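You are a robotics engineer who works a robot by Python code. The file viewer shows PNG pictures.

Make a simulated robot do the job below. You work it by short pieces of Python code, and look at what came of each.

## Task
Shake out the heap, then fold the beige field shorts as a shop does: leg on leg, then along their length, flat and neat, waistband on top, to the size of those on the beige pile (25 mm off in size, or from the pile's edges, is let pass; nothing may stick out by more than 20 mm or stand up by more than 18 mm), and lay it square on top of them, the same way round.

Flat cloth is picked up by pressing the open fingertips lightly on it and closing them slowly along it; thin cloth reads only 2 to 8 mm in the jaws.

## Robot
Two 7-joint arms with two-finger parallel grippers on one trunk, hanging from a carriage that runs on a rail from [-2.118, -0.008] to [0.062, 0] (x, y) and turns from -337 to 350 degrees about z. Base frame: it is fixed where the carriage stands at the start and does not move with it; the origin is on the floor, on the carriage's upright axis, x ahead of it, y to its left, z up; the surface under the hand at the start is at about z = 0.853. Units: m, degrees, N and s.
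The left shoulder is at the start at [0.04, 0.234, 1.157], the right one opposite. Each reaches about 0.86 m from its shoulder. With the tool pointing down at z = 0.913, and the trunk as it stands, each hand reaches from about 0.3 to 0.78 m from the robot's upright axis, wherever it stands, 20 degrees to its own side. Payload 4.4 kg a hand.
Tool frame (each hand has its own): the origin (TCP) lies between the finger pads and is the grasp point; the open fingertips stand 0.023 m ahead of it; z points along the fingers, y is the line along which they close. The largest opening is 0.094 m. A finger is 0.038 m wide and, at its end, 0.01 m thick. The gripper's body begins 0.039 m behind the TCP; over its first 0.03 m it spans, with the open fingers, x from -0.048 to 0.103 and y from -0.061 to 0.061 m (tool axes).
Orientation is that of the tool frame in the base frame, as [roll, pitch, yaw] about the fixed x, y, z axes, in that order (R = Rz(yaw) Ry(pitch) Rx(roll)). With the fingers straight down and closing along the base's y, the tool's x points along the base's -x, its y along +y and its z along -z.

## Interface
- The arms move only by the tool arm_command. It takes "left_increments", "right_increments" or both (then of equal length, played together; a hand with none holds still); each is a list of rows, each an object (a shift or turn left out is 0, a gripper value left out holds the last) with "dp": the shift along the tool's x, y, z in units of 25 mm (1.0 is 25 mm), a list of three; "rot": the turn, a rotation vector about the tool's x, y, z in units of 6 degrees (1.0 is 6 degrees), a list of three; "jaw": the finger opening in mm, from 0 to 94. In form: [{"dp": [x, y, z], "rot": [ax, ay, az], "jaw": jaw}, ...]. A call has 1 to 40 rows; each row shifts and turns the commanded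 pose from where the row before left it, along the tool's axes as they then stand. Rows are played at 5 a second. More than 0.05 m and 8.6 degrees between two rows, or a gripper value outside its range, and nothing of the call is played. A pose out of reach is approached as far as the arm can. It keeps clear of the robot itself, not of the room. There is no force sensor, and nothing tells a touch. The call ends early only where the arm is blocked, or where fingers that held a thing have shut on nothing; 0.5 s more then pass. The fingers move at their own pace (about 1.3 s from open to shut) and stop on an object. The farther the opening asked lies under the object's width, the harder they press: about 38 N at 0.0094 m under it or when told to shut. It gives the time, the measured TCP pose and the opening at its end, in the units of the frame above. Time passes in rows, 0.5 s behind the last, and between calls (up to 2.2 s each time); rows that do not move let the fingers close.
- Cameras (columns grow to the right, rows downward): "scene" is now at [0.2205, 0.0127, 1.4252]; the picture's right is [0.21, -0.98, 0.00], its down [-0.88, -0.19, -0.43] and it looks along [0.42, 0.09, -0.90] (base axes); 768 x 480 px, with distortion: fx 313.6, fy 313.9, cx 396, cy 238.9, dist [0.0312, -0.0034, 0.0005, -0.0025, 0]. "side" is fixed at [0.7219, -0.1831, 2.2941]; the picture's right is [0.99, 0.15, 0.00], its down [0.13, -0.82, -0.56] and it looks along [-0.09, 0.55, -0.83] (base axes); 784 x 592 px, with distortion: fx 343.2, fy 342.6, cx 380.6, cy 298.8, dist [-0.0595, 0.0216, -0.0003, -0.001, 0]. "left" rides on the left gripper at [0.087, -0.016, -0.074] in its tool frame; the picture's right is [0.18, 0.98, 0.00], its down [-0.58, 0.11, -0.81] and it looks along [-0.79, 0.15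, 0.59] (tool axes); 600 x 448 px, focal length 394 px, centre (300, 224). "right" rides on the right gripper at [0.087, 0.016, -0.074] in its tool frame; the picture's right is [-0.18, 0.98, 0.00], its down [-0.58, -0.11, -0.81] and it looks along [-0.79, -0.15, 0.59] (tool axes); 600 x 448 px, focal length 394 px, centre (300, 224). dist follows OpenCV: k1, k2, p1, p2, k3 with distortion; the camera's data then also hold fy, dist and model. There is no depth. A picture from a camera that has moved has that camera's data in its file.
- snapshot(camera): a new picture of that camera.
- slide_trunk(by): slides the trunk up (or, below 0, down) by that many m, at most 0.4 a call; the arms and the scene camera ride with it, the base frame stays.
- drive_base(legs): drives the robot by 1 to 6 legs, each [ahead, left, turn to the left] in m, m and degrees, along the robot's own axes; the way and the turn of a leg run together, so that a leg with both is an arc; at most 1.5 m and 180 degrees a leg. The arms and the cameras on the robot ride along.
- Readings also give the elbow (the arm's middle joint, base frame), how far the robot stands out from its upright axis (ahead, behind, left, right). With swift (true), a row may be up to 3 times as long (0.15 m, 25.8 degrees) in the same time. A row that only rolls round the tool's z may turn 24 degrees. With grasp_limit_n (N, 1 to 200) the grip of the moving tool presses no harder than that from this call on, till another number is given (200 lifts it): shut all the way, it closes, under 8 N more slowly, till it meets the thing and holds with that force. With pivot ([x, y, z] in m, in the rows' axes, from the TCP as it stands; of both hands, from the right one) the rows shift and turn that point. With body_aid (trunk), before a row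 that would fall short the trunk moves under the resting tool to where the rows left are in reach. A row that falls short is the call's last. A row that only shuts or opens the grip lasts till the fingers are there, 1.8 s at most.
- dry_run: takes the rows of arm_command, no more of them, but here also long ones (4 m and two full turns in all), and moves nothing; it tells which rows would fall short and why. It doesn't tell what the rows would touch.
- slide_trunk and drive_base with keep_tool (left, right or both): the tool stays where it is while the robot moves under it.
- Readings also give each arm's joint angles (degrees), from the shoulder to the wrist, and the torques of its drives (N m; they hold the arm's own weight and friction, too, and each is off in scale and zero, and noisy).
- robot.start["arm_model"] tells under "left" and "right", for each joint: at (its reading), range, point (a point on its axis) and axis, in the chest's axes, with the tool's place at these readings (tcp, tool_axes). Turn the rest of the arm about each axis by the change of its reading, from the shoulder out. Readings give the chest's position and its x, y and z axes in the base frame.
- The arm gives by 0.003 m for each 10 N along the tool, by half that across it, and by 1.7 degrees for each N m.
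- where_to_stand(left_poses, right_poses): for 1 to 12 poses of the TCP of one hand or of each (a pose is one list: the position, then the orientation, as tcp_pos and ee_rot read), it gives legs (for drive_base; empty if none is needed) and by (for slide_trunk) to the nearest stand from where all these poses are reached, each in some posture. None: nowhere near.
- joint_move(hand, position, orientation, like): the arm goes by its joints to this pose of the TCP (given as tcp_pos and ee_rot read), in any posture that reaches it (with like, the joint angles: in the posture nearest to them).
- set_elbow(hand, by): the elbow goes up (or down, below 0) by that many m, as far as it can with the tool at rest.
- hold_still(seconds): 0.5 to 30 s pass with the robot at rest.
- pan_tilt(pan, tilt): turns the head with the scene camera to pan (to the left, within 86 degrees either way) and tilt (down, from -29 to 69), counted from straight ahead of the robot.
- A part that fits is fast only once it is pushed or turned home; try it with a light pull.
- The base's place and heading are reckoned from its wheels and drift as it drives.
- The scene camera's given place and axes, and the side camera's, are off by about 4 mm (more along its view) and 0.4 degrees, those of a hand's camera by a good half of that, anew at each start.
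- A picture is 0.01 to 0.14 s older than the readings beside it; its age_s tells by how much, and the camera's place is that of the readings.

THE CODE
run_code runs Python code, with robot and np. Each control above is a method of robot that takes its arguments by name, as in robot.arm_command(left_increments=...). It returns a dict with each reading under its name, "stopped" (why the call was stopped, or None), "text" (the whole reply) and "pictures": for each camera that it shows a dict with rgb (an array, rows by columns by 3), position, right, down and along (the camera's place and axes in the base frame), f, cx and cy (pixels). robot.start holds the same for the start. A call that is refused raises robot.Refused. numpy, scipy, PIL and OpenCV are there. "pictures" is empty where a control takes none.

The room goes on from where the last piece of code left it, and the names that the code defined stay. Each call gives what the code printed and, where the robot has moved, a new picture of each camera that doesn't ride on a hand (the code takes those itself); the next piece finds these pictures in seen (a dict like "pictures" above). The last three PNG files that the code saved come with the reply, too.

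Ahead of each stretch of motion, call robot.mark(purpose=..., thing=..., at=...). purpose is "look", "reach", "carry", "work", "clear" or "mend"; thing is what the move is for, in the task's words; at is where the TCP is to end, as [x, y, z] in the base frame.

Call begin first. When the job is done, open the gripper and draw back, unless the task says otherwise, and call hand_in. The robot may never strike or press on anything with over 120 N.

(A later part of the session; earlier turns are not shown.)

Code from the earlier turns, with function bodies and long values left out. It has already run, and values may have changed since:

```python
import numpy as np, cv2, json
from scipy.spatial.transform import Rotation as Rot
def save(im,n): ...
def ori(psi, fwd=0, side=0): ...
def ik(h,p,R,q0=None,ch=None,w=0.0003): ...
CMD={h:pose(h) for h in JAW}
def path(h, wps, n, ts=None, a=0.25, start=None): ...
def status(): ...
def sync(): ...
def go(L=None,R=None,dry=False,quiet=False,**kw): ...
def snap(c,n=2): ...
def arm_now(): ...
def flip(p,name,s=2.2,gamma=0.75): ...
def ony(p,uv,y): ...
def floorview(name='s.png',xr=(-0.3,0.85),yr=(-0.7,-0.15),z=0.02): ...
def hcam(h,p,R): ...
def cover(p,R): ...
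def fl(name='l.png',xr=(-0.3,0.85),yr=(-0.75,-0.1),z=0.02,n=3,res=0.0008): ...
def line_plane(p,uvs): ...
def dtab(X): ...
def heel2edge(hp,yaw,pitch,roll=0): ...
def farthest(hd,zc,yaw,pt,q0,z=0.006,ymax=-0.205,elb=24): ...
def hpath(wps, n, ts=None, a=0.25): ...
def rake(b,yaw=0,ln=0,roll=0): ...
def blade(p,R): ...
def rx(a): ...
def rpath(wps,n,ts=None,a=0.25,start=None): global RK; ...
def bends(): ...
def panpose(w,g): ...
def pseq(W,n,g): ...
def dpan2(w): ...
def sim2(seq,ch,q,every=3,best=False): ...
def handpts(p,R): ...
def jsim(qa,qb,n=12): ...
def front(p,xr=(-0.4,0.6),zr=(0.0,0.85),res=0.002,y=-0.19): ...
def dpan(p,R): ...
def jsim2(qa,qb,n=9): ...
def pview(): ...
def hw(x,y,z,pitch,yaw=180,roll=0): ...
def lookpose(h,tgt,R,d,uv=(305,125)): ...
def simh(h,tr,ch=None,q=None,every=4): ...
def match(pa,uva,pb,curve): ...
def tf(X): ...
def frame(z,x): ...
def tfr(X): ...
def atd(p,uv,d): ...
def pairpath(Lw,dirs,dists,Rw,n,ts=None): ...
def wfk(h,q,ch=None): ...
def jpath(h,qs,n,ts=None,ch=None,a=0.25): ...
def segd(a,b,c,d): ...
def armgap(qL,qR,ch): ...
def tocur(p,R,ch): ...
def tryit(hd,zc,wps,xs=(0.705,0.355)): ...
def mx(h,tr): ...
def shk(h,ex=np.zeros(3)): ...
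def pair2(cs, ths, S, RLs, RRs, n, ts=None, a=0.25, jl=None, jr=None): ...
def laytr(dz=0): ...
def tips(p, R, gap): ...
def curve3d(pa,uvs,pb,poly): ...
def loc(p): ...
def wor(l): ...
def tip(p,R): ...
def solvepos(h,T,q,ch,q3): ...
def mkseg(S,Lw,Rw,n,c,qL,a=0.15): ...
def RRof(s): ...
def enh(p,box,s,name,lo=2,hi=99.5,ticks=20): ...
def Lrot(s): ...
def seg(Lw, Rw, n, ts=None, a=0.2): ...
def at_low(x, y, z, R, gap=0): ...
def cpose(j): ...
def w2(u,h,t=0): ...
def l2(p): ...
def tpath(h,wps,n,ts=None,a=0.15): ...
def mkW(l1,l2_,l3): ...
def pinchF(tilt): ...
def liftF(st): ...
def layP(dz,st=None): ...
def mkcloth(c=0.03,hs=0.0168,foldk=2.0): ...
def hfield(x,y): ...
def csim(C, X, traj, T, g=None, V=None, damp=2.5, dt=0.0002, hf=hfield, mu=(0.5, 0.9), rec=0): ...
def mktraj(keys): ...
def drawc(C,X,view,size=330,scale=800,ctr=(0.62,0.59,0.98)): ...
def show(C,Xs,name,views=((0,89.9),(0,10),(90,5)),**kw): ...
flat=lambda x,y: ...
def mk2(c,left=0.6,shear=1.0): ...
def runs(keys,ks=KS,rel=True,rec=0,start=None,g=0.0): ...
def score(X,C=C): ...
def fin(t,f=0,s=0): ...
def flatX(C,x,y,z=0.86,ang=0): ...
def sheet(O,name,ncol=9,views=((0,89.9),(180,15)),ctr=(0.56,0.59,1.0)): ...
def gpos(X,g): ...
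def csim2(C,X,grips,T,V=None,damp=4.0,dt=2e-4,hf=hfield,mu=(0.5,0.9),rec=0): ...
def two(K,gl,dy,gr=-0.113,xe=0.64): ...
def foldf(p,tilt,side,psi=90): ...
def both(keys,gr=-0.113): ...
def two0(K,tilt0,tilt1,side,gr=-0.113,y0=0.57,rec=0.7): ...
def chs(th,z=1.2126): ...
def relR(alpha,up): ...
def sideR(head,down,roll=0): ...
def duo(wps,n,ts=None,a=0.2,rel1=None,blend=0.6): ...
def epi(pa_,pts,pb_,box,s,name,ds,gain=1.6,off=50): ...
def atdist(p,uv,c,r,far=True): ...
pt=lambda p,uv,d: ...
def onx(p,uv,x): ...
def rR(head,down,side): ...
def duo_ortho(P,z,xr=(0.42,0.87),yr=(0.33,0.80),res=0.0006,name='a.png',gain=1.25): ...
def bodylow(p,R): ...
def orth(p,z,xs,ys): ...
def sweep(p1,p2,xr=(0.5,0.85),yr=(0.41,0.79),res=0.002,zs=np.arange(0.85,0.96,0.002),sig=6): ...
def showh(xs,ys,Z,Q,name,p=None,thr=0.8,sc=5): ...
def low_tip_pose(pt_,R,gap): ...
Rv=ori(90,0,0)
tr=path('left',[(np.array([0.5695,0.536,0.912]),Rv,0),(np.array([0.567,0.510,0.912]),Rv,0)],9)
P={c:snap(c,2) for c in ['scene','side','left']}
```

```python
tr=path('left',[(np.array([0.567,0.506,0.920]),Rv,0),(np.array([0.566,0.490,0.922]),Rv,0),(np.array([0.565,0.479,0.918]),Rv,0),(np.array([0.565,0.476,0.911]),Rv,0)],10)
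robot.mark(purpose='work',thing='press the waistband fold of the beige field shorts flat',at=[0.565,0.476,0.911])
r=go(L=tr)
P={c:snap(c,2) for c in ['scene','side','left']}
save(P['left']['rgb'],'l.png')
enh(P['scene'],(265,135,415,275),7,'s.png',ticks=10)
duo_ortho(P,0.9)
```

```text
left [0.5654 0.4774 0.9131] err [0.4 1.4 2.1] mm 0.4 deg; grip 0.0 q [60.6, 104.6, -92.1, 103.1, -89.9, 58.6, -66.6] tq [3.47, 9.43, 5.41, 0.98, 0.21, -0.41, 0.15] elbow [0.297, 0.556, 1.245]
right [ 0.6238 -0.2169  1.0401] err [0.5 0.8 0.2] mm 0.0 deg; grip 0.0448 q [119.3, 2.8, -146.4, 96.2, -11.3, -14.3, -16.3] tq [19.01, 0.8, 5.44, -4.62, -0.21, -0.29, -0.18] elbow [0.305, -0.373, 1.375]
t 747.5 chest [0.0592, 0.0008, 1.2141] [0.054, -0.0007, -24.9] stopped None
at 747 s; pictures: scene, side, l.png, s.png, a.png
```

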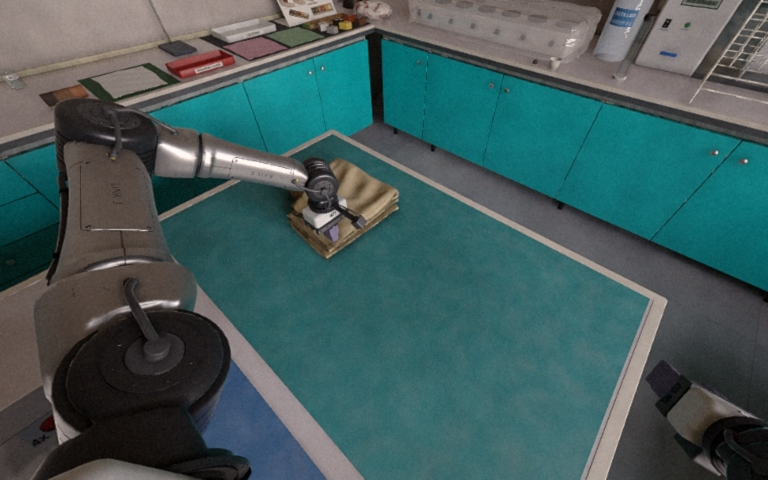

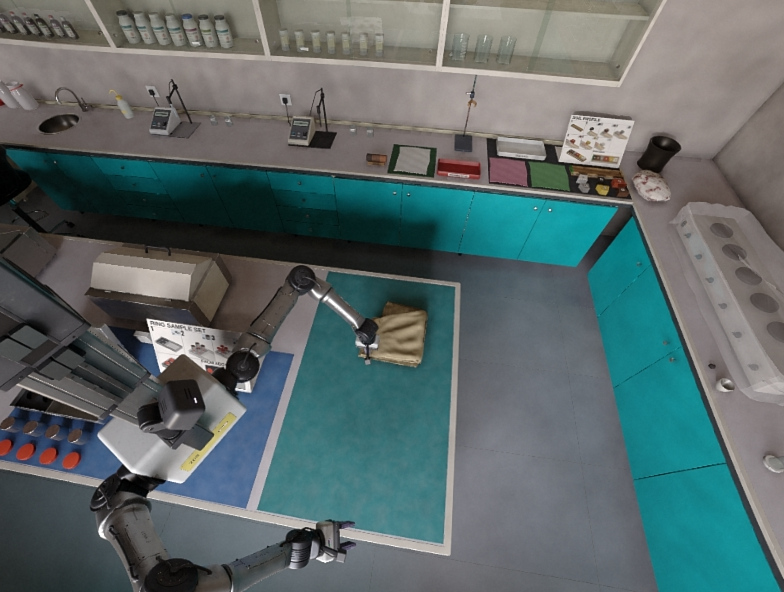

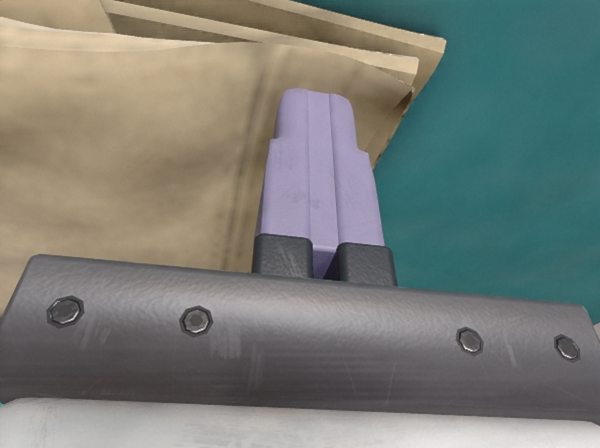

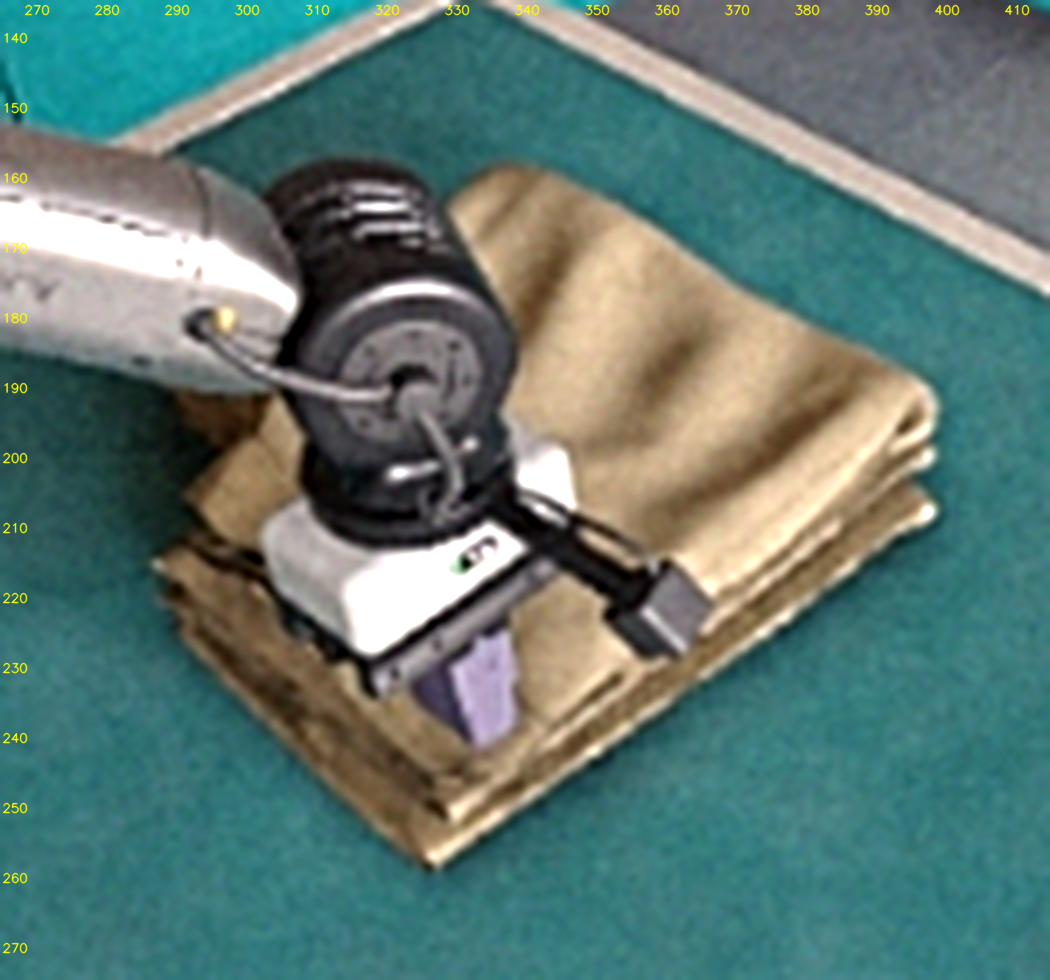

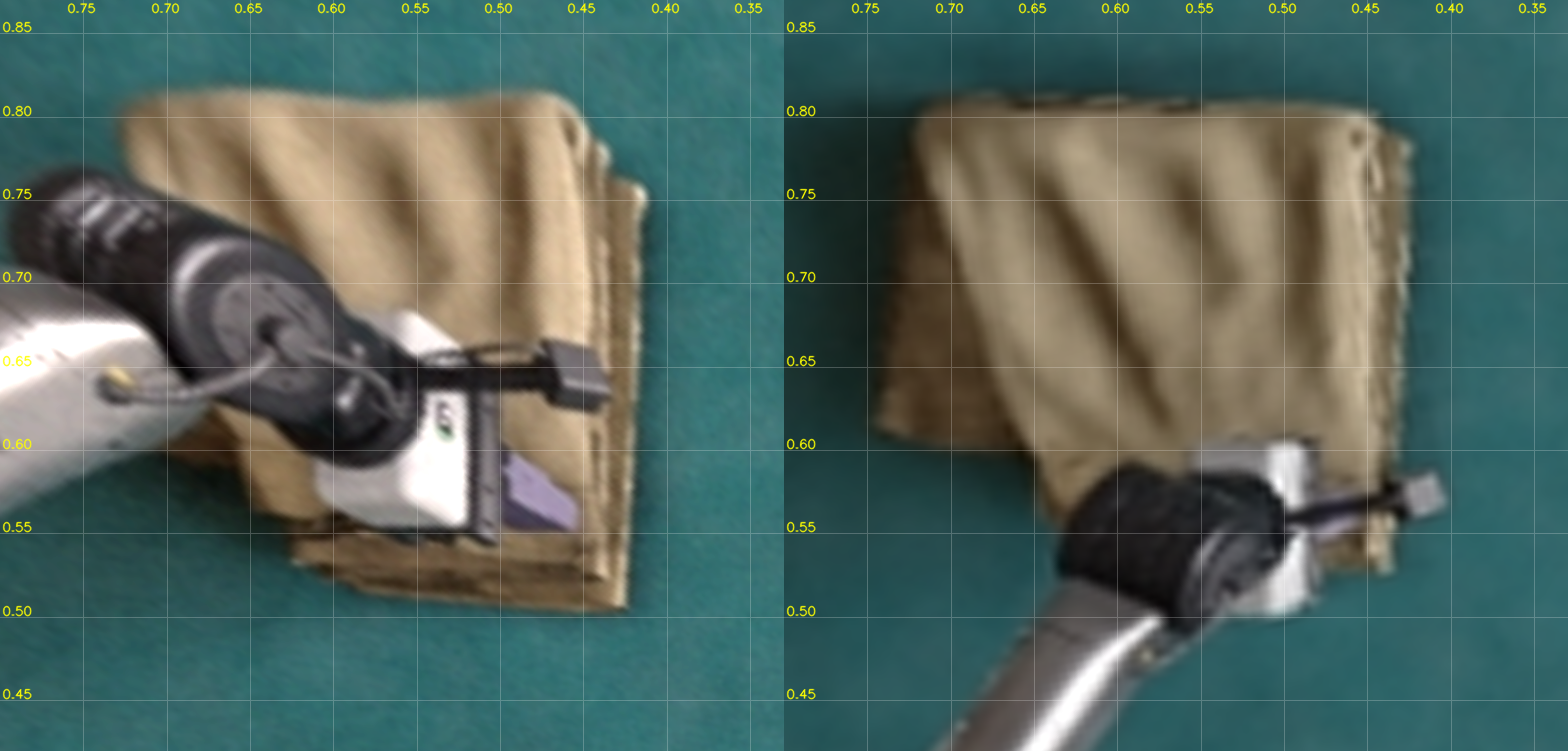

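```python
tr=path('left',[(np.array([0.565,0.477,0.945]),Rv,0),(np.array([0.555,0.53,0.985]),Rv,0),(np.array([0.535,0.665,0.99]),Rv,0)],12)
print(mx('left',tr)); go(L=tr,dry=True)
robot.mark(purpose='reach',thing='left corner of the waistband of the beige field shorts',at=[0.535,0.665,0.99])
r=go(L=tr)
P={c:snap(c,3) for c in ['scene','side','left']}
save(P['left']['rgb'],'l.png')
enh(P['scene'],(265,135,415,275),7,'s.png',ticks=10)
duo_ortho(P,0.903)
```

```text
(np.float64(30.423552856434995), np.float64(0.0))
left 12 rows; max step mm 30.4 deg 0.0
every row is in reach
left [0.5349 0.6645 0.9896] err [-0.1 -0.5 -0.4] mm 0.1 deg; grip 0.0 q [66.8, 113.4, -92.1, 78.4, -75.6, 69.2, -102.9] tq [0.28, 11.19, 6.74, -0.93, 0.17, -0.17, 0.16] elbow [0.243, 0.566, 1.26]
right [ 0.6235 -0.2176  1.0401] err [0.2 0.1 0.2] mm 0.0 deg; grip 0.0448 q [119.4, 2.9, -146.4, 96.2, -11.3, -14.3, -16.3] tq [19.36, 0.63, 5.47, -4.54, -0.23, -0.31, -0.19] elbow [0.305, -0.373, 1.375]
t 750.3 chest [0.059, 0.0002, 1.2138] [0.0541, -0.0007, -24.9] stopped None
at 750 s; pictures: scene, side, l.png, s.png, a.png
```

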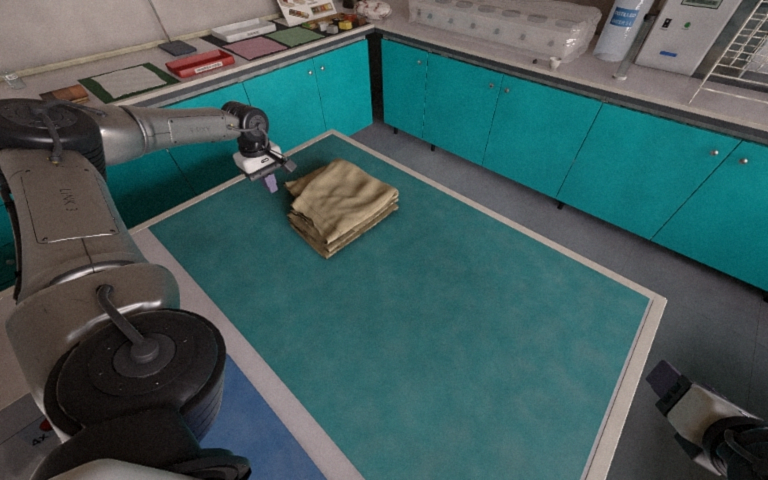

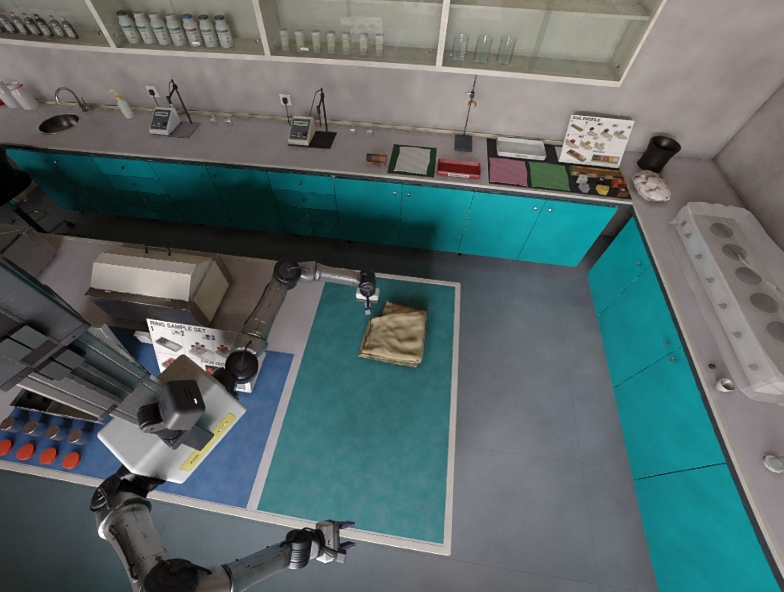

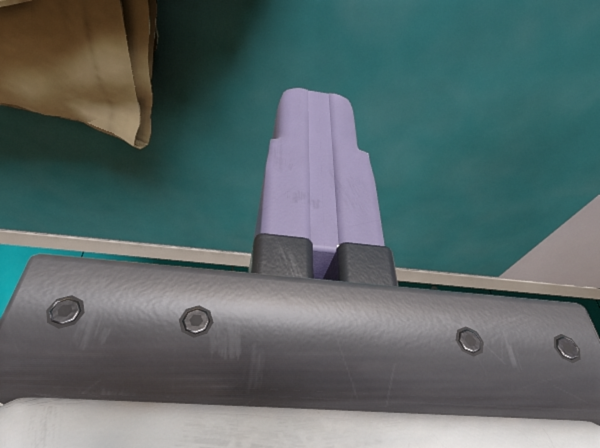

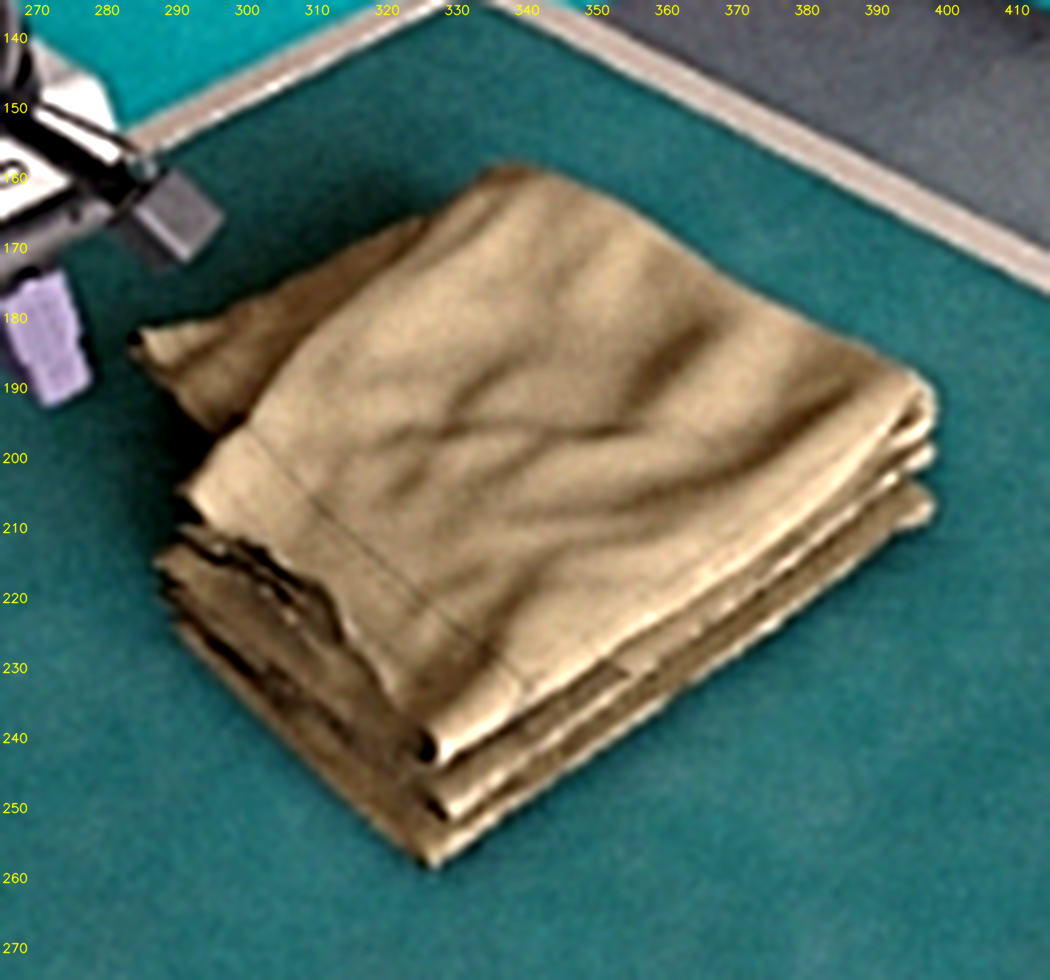

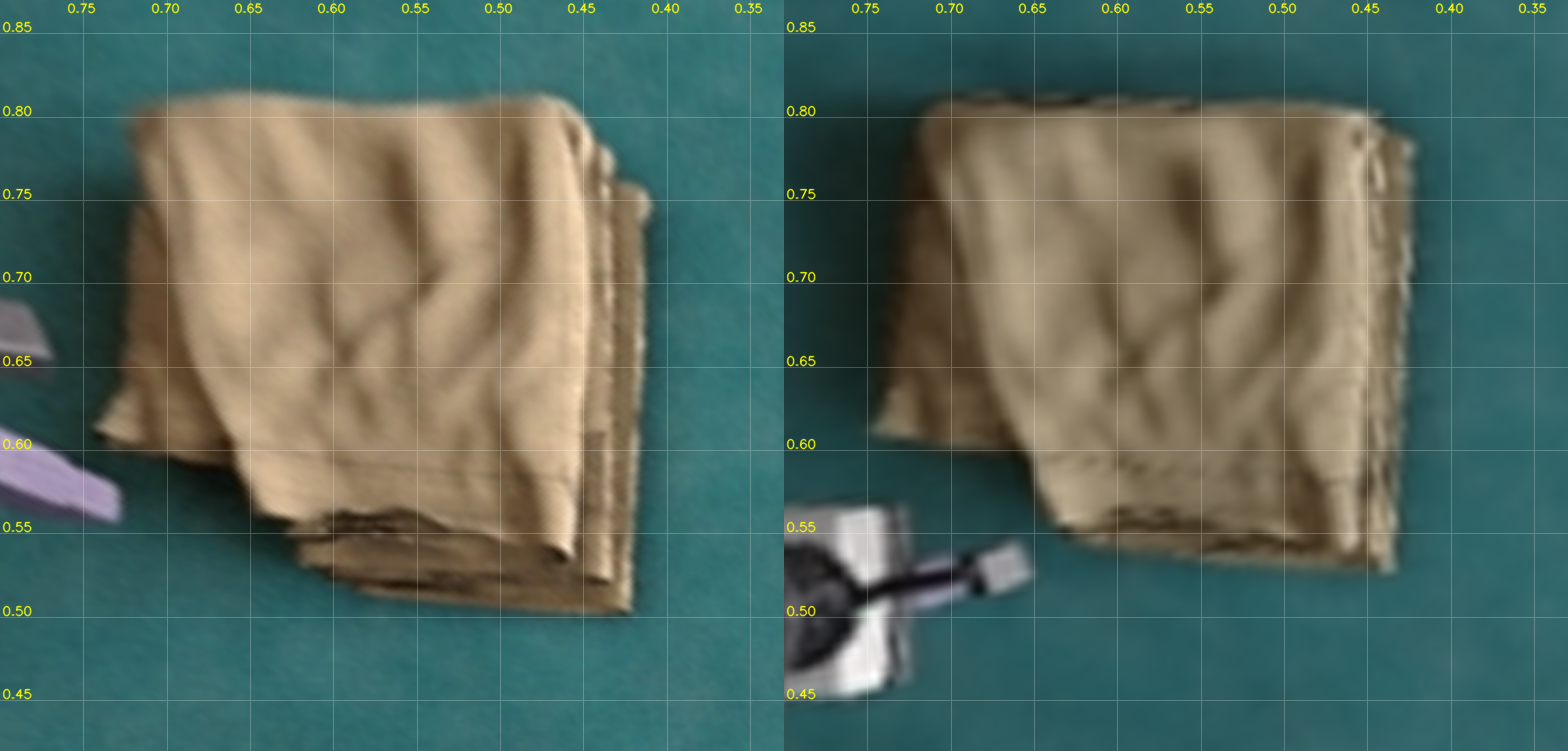

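```python
xs,ys,Z,Q=sweep(P['scene'],P['side'],sig=5)
showh(xs,ys,Z,Q,'a.png',P['scene'])
xs2,ys2,Z2,Q2=sweep(P['scene'],P['side'],sig=8)
showh(xs2,ys2,Z2,Q2,'b.png',P['side'])
Pk=P
```

```text
at 750 s; pictures: a.png, b.png
```

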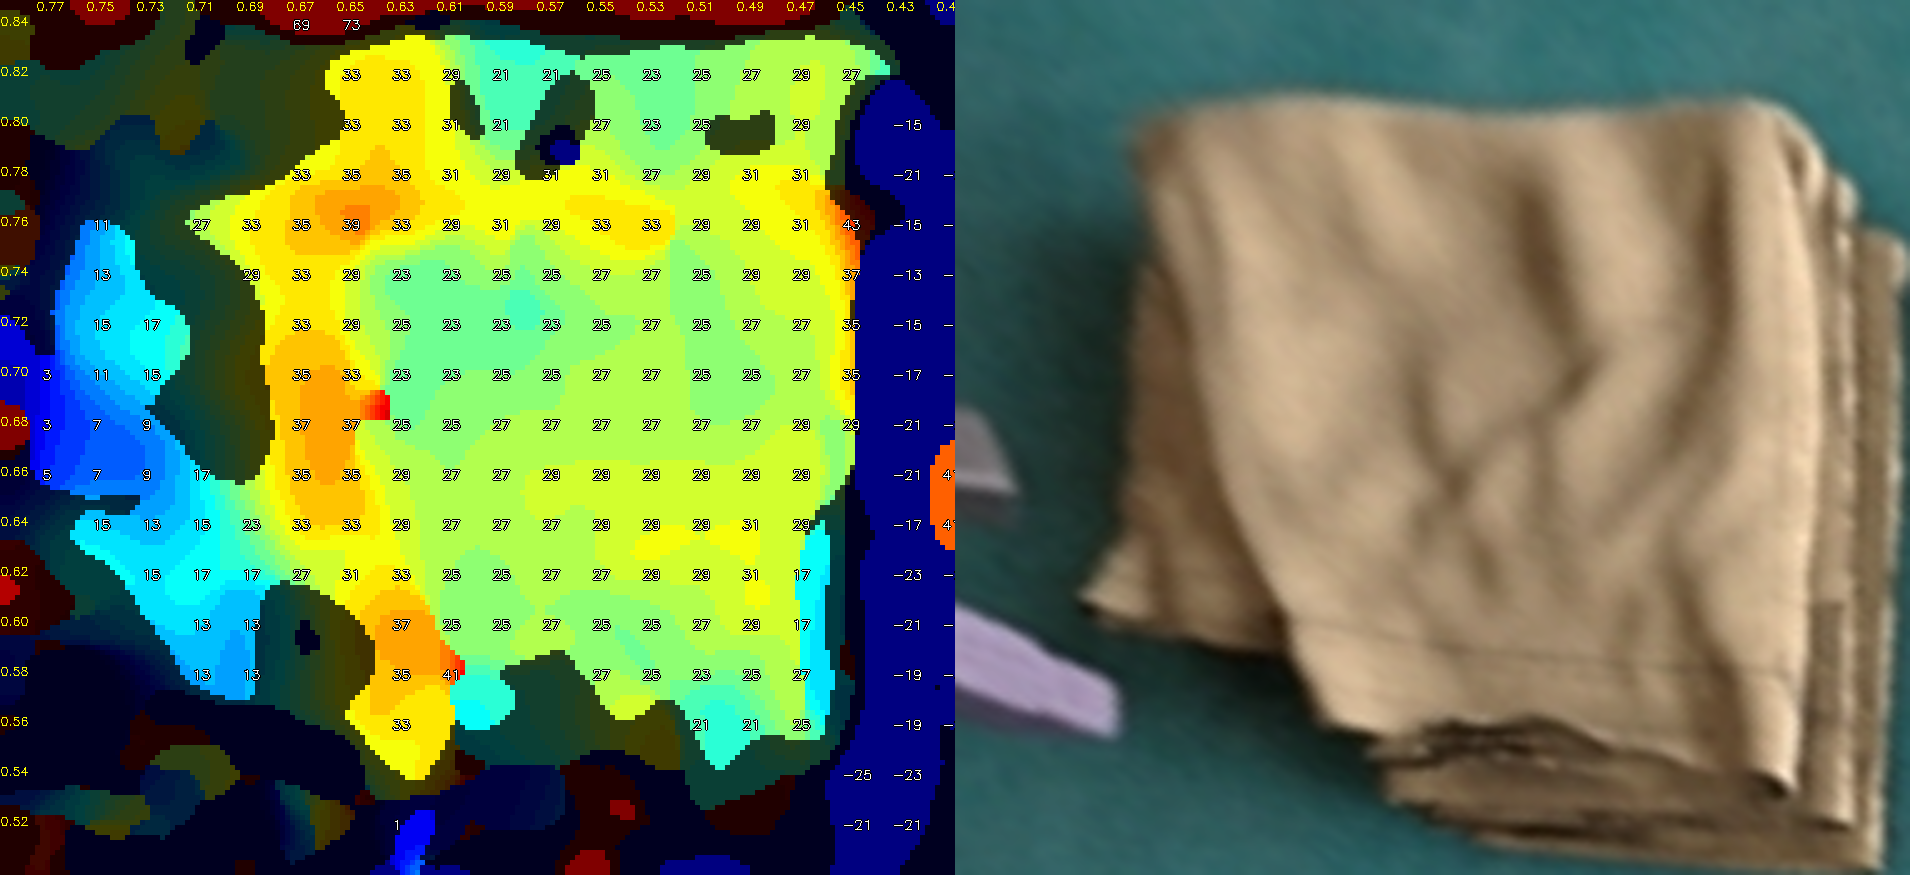

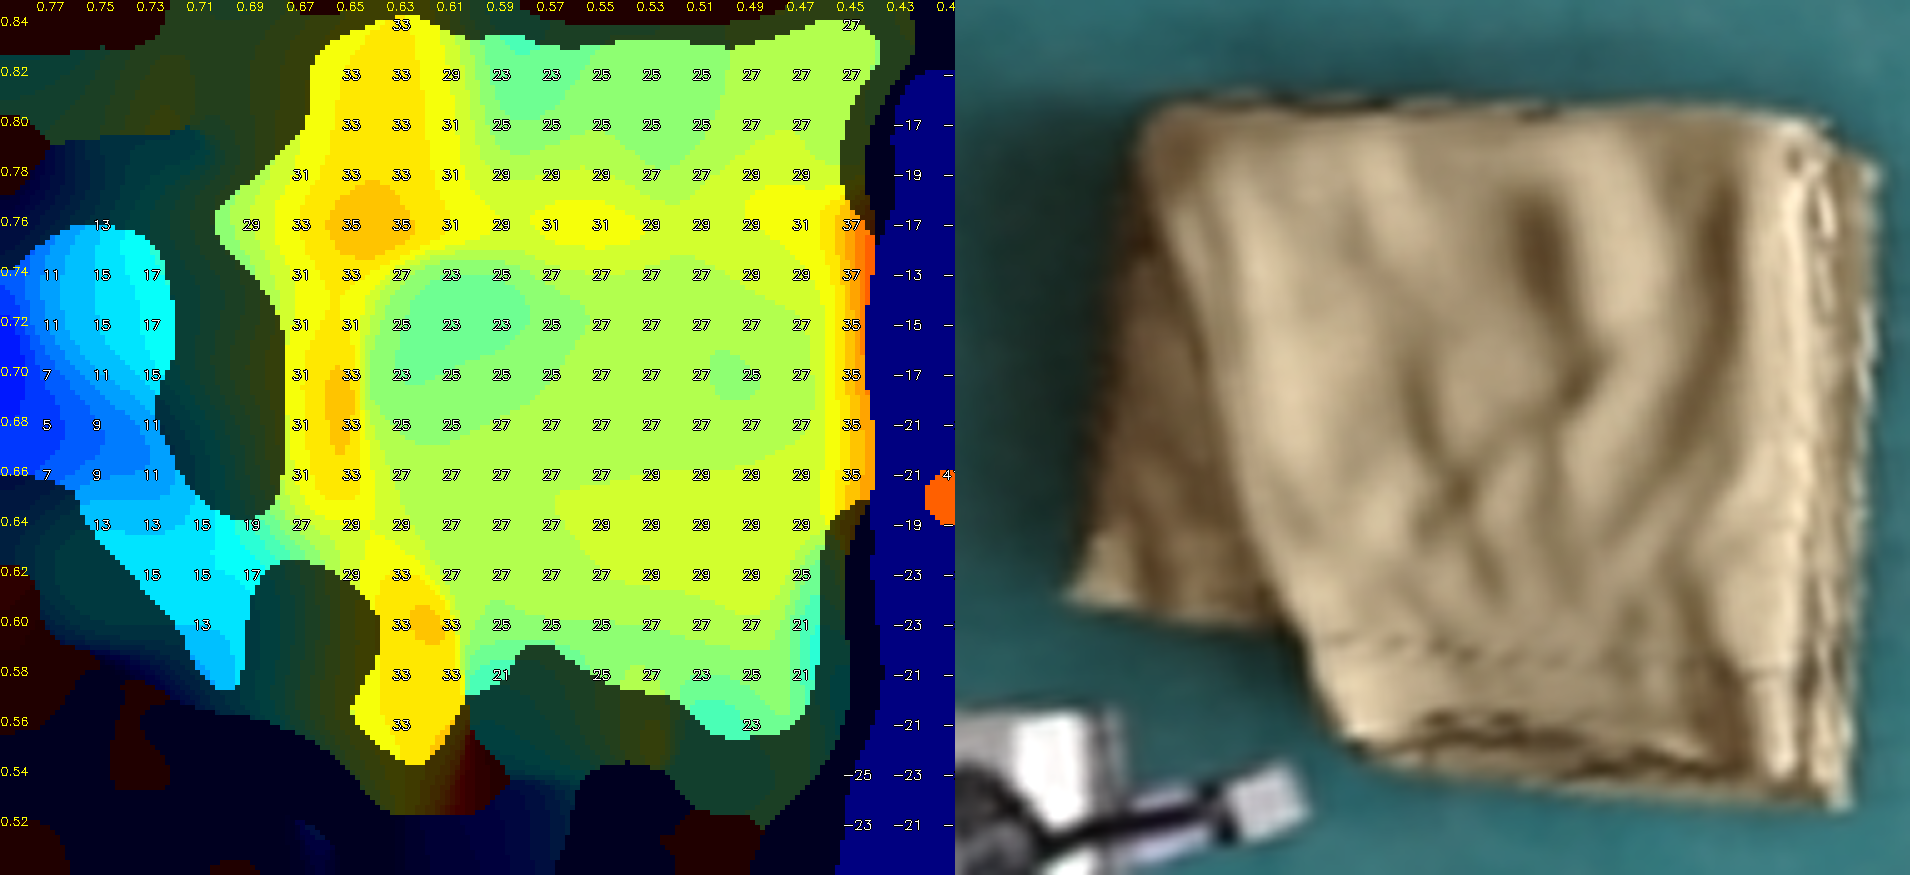

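```python
tr=path('left',[(np.array([0.565,0.632,0.965]),Rv,0),(np.array([0.580,0.616,0.935]),Rv,0),(np.array([0.580,0.616,0.9125]),Rv,0)],9)
print(mx('left',tr))
robot.mark(purpose='work',thing='press and square the left corner of the waistband',at=[0.566,0.617,0.912])
r=go(L=tr)
P={c:snap(c,2) for c in ['scene','side','left']}
save(P['left']['rgb'],'l.png')
enh(P['scene'],(265,135,415,275),7,'s.png',ticks=10)
```

```text
(np.float64(17.39064976112141), np.float64(0.0))
left [0.5807 0.6159 0.9151] err [ 0.7 -0.1  2.6] mm 0.2 deg; grip 0.0 q [63.4, 103.5, -97.5, 77.2, -74.8, 59.2, -96.0] tq [2.27, 10.99, 4.25, -1.26, -0.01, -0.42, 0.09] elbow [0.301, 0.556, 1.236]
right [ 0.6237 -0.2171  1.04  ] err [0.4 0.6 0.1] mm 0.0 deg; grip 0.0448 q [119.3, 2.8, -146.4, 96.2, -11.3, -14.3, -16.3] tq [19.07, 1.2, 5.49, -4.96, -0.24, -0.32, -0.18] elbow [0.305, -0.373, 1.375]
t 752.4 chest [0.0592, 0.0006, 1.2139] [0.054, -0.0007, -24.9] stopped None
at 752 s; pictures: scene, side, l.png, s.png
```

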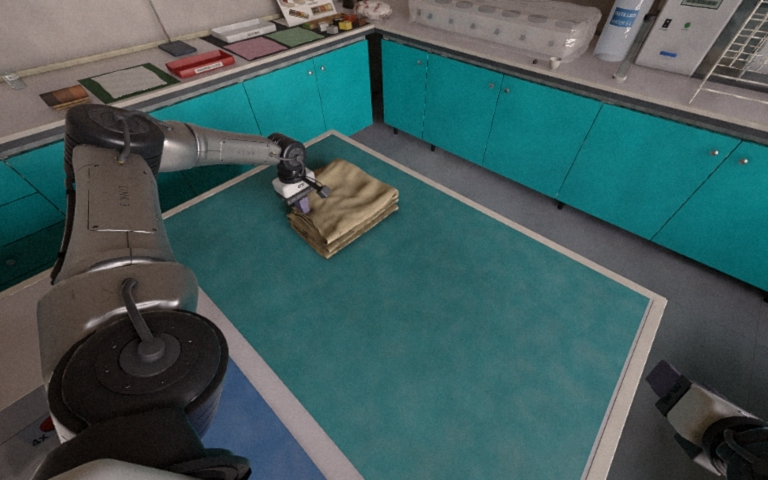

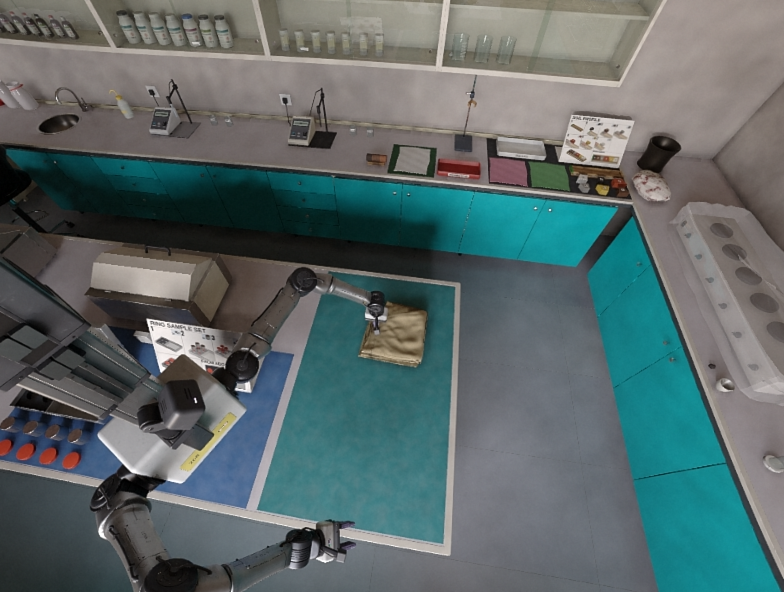

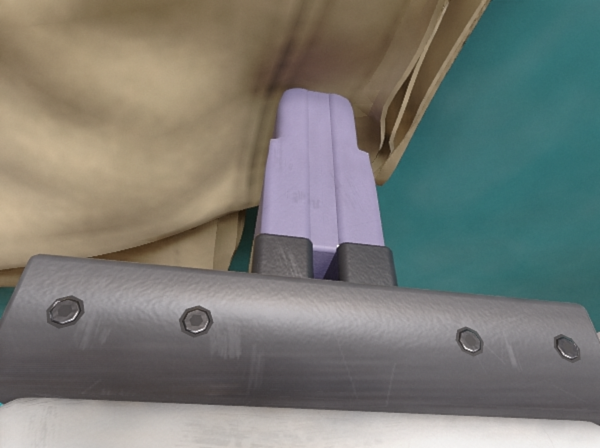

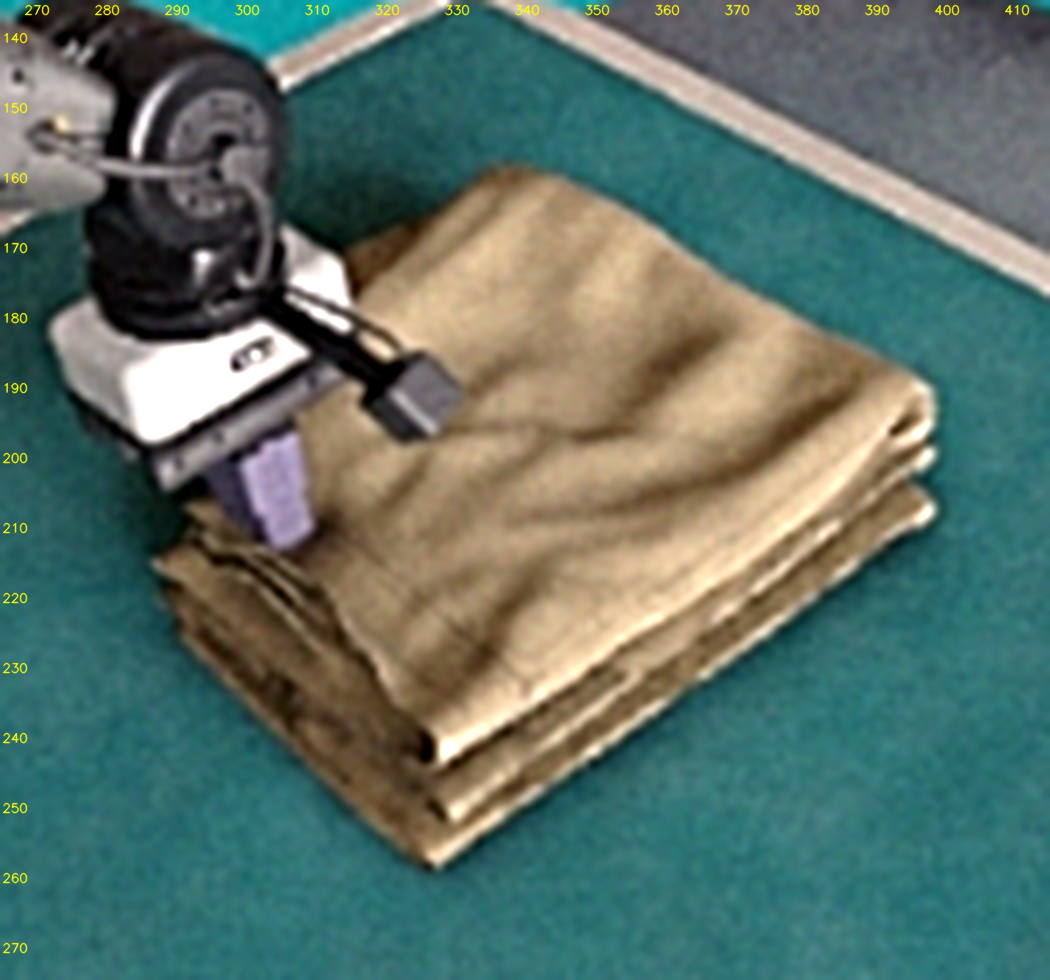

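```python
tr=path('left',[(np.array([0.568,0.617,0.9125]),Rv,0)],4)
tr2=path('left',[(np.array([0.570,0.618,0.948]),Rv,0),(np.array([0.610,0.632,0.958]),Rv,0),(np.array([0.643,0.643,0.946]),Rv,0),(np.array([0.645,0.644,0.922]),Rv,0)],12,start=tr[-1])
print(mx('left',tr+tr2)); go(L=tr+tr2,dry=True)
robot.mark(purpose='work',thing='press the left edge of the beige field shorts flat',at=[0.645,0.644,0.922])
r=go(L=tr+tr2)
P={c:snap(c,2) for c in ['scene','side','left']}
save(P['left']['rgb'],'l.png')
enh(P['scene'],(265,135,415,275),7,'s.png',ticks=10)
```

```text
(np.float64(19.32299276175478), np.float64(0.0))
left 16 rows; max step mm 19.3 deg 0.0
every row is in reach
left [0.6451 0.6436 0.9214] err [ 0.1 -0.4 -0.6] mm 0.1 deg; grip 0.0 q [63.5, 92.3, -93.7, 55.5, -70.8, 66.2, -106.1] tq [6.03, 13.23, 4.8, -2.17, 0.03, -0.22, 0.17] elbow [0.363, 0.531, 1.205]
right [ 0.6235 -0.2177  1.0401] err [0.2 0.  0.2] mm 0.1 deg; grip 0.0448 q [119.3, 2.8, -146.4, 96.2, -11.3, -14.3, -16.3] tq [19.27, 1.44, 5.44, -4.74, -0.17, -0.29, -0.19] elbow [0.305, -0.373, 1.375]
t 755.8 chest [0.059, 0.0002, 1.2143] [0.0541, -0.0007, -24.9] stopped None
at 756 s; pictures: scene, side, l.png, s.png
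```

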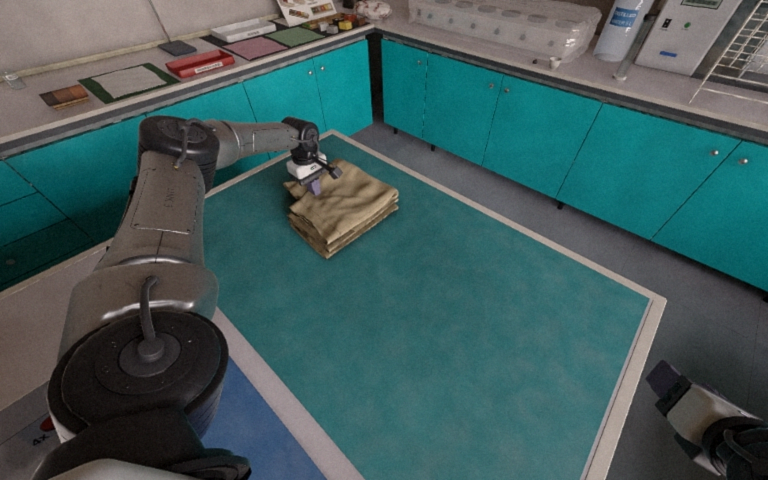

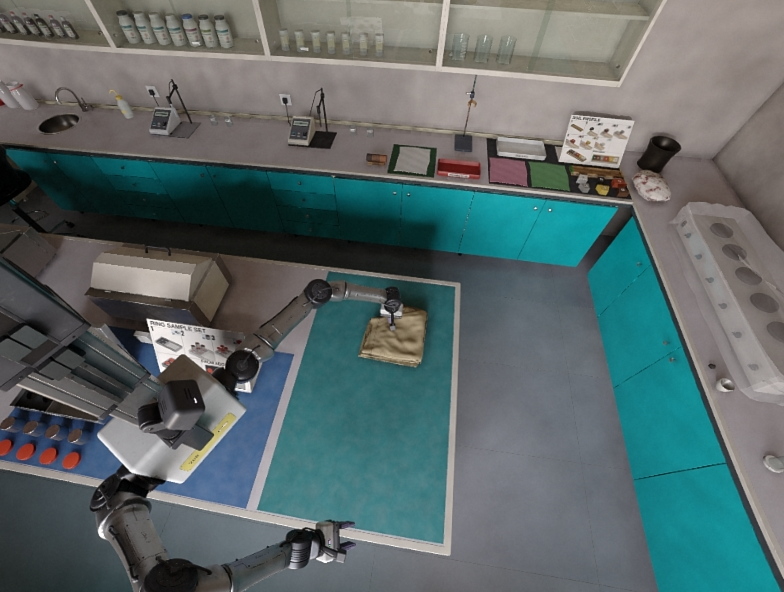

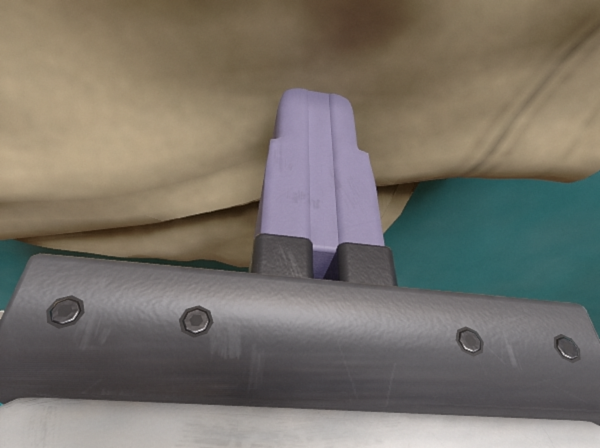

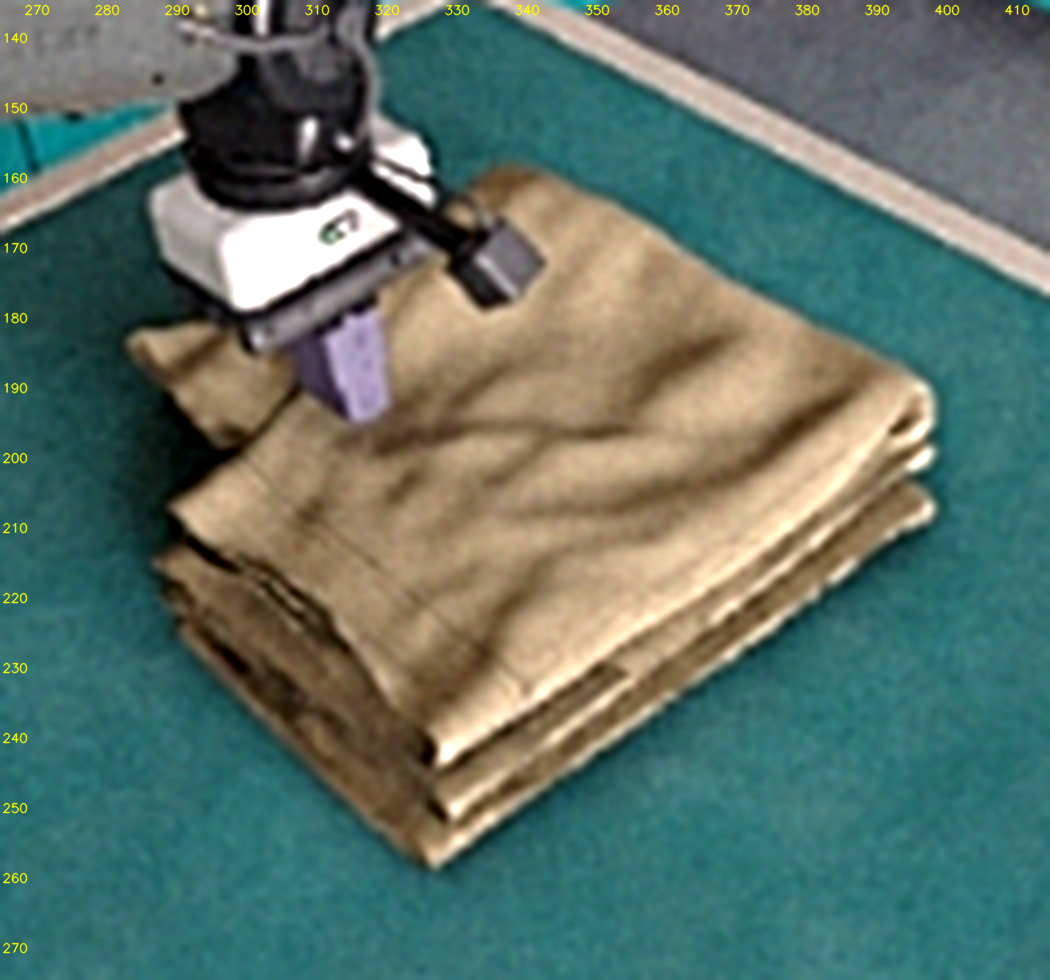

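```python
tr=path('left',[(np.array([0.645,0.644,0.916]),Rv,0)],2)
r=go(L=tr)
P={c:snap(c,2) for c in ['scene','side','left']}
save(P['left']['rgb'],'l.png')
for (x,y,sd,fw) in [(0.70,0.657,-8,0),(0.745,0.66,-15,0),(0.745,0.66,-18,5),(0.785,0.655,-25,5),(0.785,0.655,-28,8),(0.785,0.69,-32,10),(0.775,0.475,-5,0),(0.775,0.475,-10,0)]:
    R_=ori(90,fw,sd); p=at_low(x,y,0.894,R_,0)
    print((x,y,sd,fw),np.round(p,3),np.round(R_.as_matrix()[:,2],2),[np.round(v,3) for v in ik('left',p,R_)])
```

```text
left [0.6451 0.6437 0.9173] err [ 0.1 -0.3  1.3] mm 0.1 deg; grip 0.0 q [63.0, 92.0, -94.1, 55.2, -70.2, 65.5, -106.3] tq [5.4, 12.34, 4.04, -1.98, -0.04, -0.11, 0.15] elbow [0.365, 0.531, 1.204]
right [ 0.6238 -0.2175  1.0401] err [0.5 0.2 0.2] mm 0.0 deg; grip 0.0448 q [119.3, 2.8, -146.4, 96.2, -11.3, -14.3, -16.3] tq [19.08, 1.06, 5.38, -4.66, -0.23, -0.27, -0.17] elbow [0.305, -0.373, 1.375]
t 756.7 chest [0.0593, 0.0004, 1.2144] [0.0541, -0.0007, -24.9] stopped None
(0.7, 0.657, -8, 0) [0.707 0.657 0.918] [ 0.14 -0.   -0.99] [array([  63.182,   81.713,  -92.389,   35.206,  -63.903,   63.472,
       -116.976]), np.float64(0.0), np.float64(0.0)]
(0.745, 0.66, -15, 0) [0.749 0.66  0.919] [ 0.26 -0.   -0.97] [array([  62.578,   69.161,  -89.422,   10.293,  -56.749,   64.259,
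       -130.292]), np.float64(0.002), np.float64(0.339)]
(0.745, 0.66, -18, 5) [0.742 0.677 0.92 ] [ 0.31  0.09 -0.95] [array([  60.754,   76.832,  -89.017,   25.104,  -61.522,   54.837,
       -122.242]), np.float64(0.0), np.float64(0.0)]
(0.785, 0.655, -25, 5) [0.784 0.653 0.92 ] [ 0.42  0.09 -0.9 ] [array([  61.566,   71.683,  -86.42 ,   19.937,  -60.328,   50.134,
       -123.761]), np.float64(0.0), np.float64(0.0)]
(0.785, 0.655, -28, 8) [0.783 0.652 0.921] [ 0.46  0.14 -0.87] [array([  61.148,   77.468,  -88.681,   33.173,  -65.518,   41.708,
       -113.694]), np.float64(0.0), np.float64(0.0)]
(0.785, 0.69, -32, 10) [0.775 0.705 0.921] [ 0.52  0.17 -0.84] [array([  56.708,   70.039,  -86.355,   10.28 ,  -48.128,   43.259,
       -134.516]), np.float64(0.005), np.float64(0.774)]
(0.775, 0.475, -5, 0) [0.783 0.475 0.918] [ 0.09 -0.   -1.  ] [array([ 68.435,  74.056, -85.279,  53.745, -85.439,  68.652, -86.361]), np.float64(0.0), np.float64(0.0)]
(0.775, 0.475, -10, 0) [0.781 0.475 0.918] [ 0.17 -0.   -0.98] [array([ 67.583,  77.231, -85.686,  59.522, -86.362,  62.48 , -83.391]), np.float64(0.0), np.float64(0.0)]
at 757 s; pictures: scene, side, l.png
```

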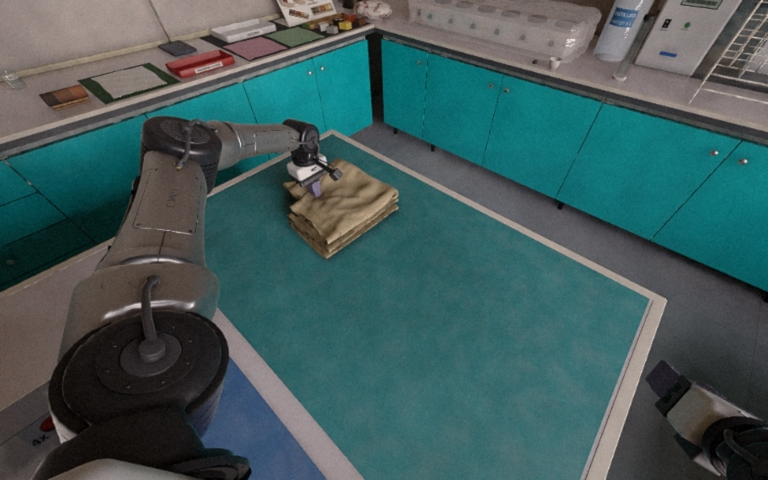

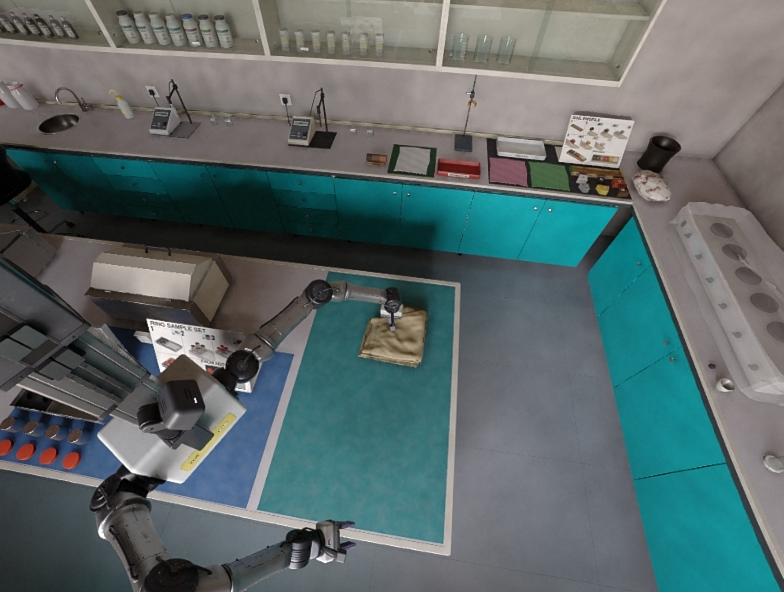

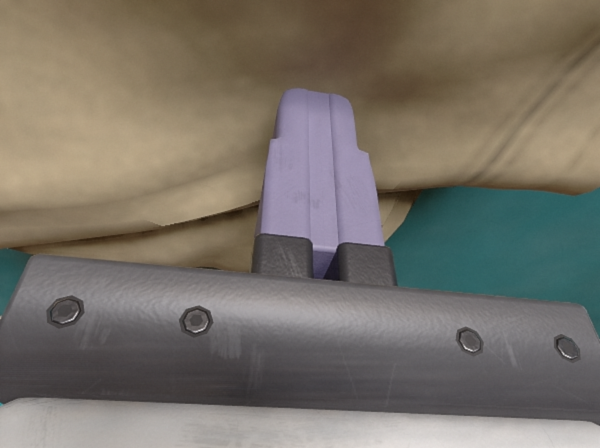

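```python
def pat(start,x,y,R_,zt=0.8925,up=0.036,n=11):
    p=at_low(x,y,zt,R_,0); p0,R1,_=start
    from scipy.spatial.transform import Slerp as _S
    mid=_S([0,1],Rot.concatenate([R1,R_]))(0.5)
    w=[(p0+[0.002,0,up*0.75],R1,0),((p0+p)/2+[0,0,up+0.004],mid,0),(p+[-0.002,0,up*0.75],R_,0),(p,R_,0)]
    t=path('left',w,n,start=start)
    return t+[t[-1]]
s=(CMD['left'][0],CMD['left'][1],0)
Ra=ori(90,0,-11); Rb=ori(90,0,-26)
t1=pat(s,0.703,0.657,Ra); t2=pat(t1[-1],0.762,0.655,Rb)
print(np.round(t1[-1][0],3),np.round(t2[-1][0],3), ik('left',t2[-1][0],Rb), ik('left',t2[6][0],t2[6][1]))
print(mx('left',t1+t2)); d_=go(L=t1+t2,dry=True)
```

```text
[0.708 0.657 0.917] [0.761 0.655 0.918] (array([  58.60895498,   78.42051059,  -88.38227307,   30.1516993 ,
        -51.24158361,   48.20047247, -125.81863637]), np.float64(3.155323684236241e-07), np.float64(0.0)) (array([  64.89060413,   82.89196698,  -88.28085292,   36.7757945 ,
        -61.4928341 ,   53.29090264, -118.9508607 ]), np.float64(1.9311761128712065e-07), np.float64(0.0))
(np.float64(17.341627456157575), np.float64(2.947084439154969))
left 24 rows; max step mm 17.3 deg 2.9
every row is in reach
at 757 s; pictures: scene, side
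```

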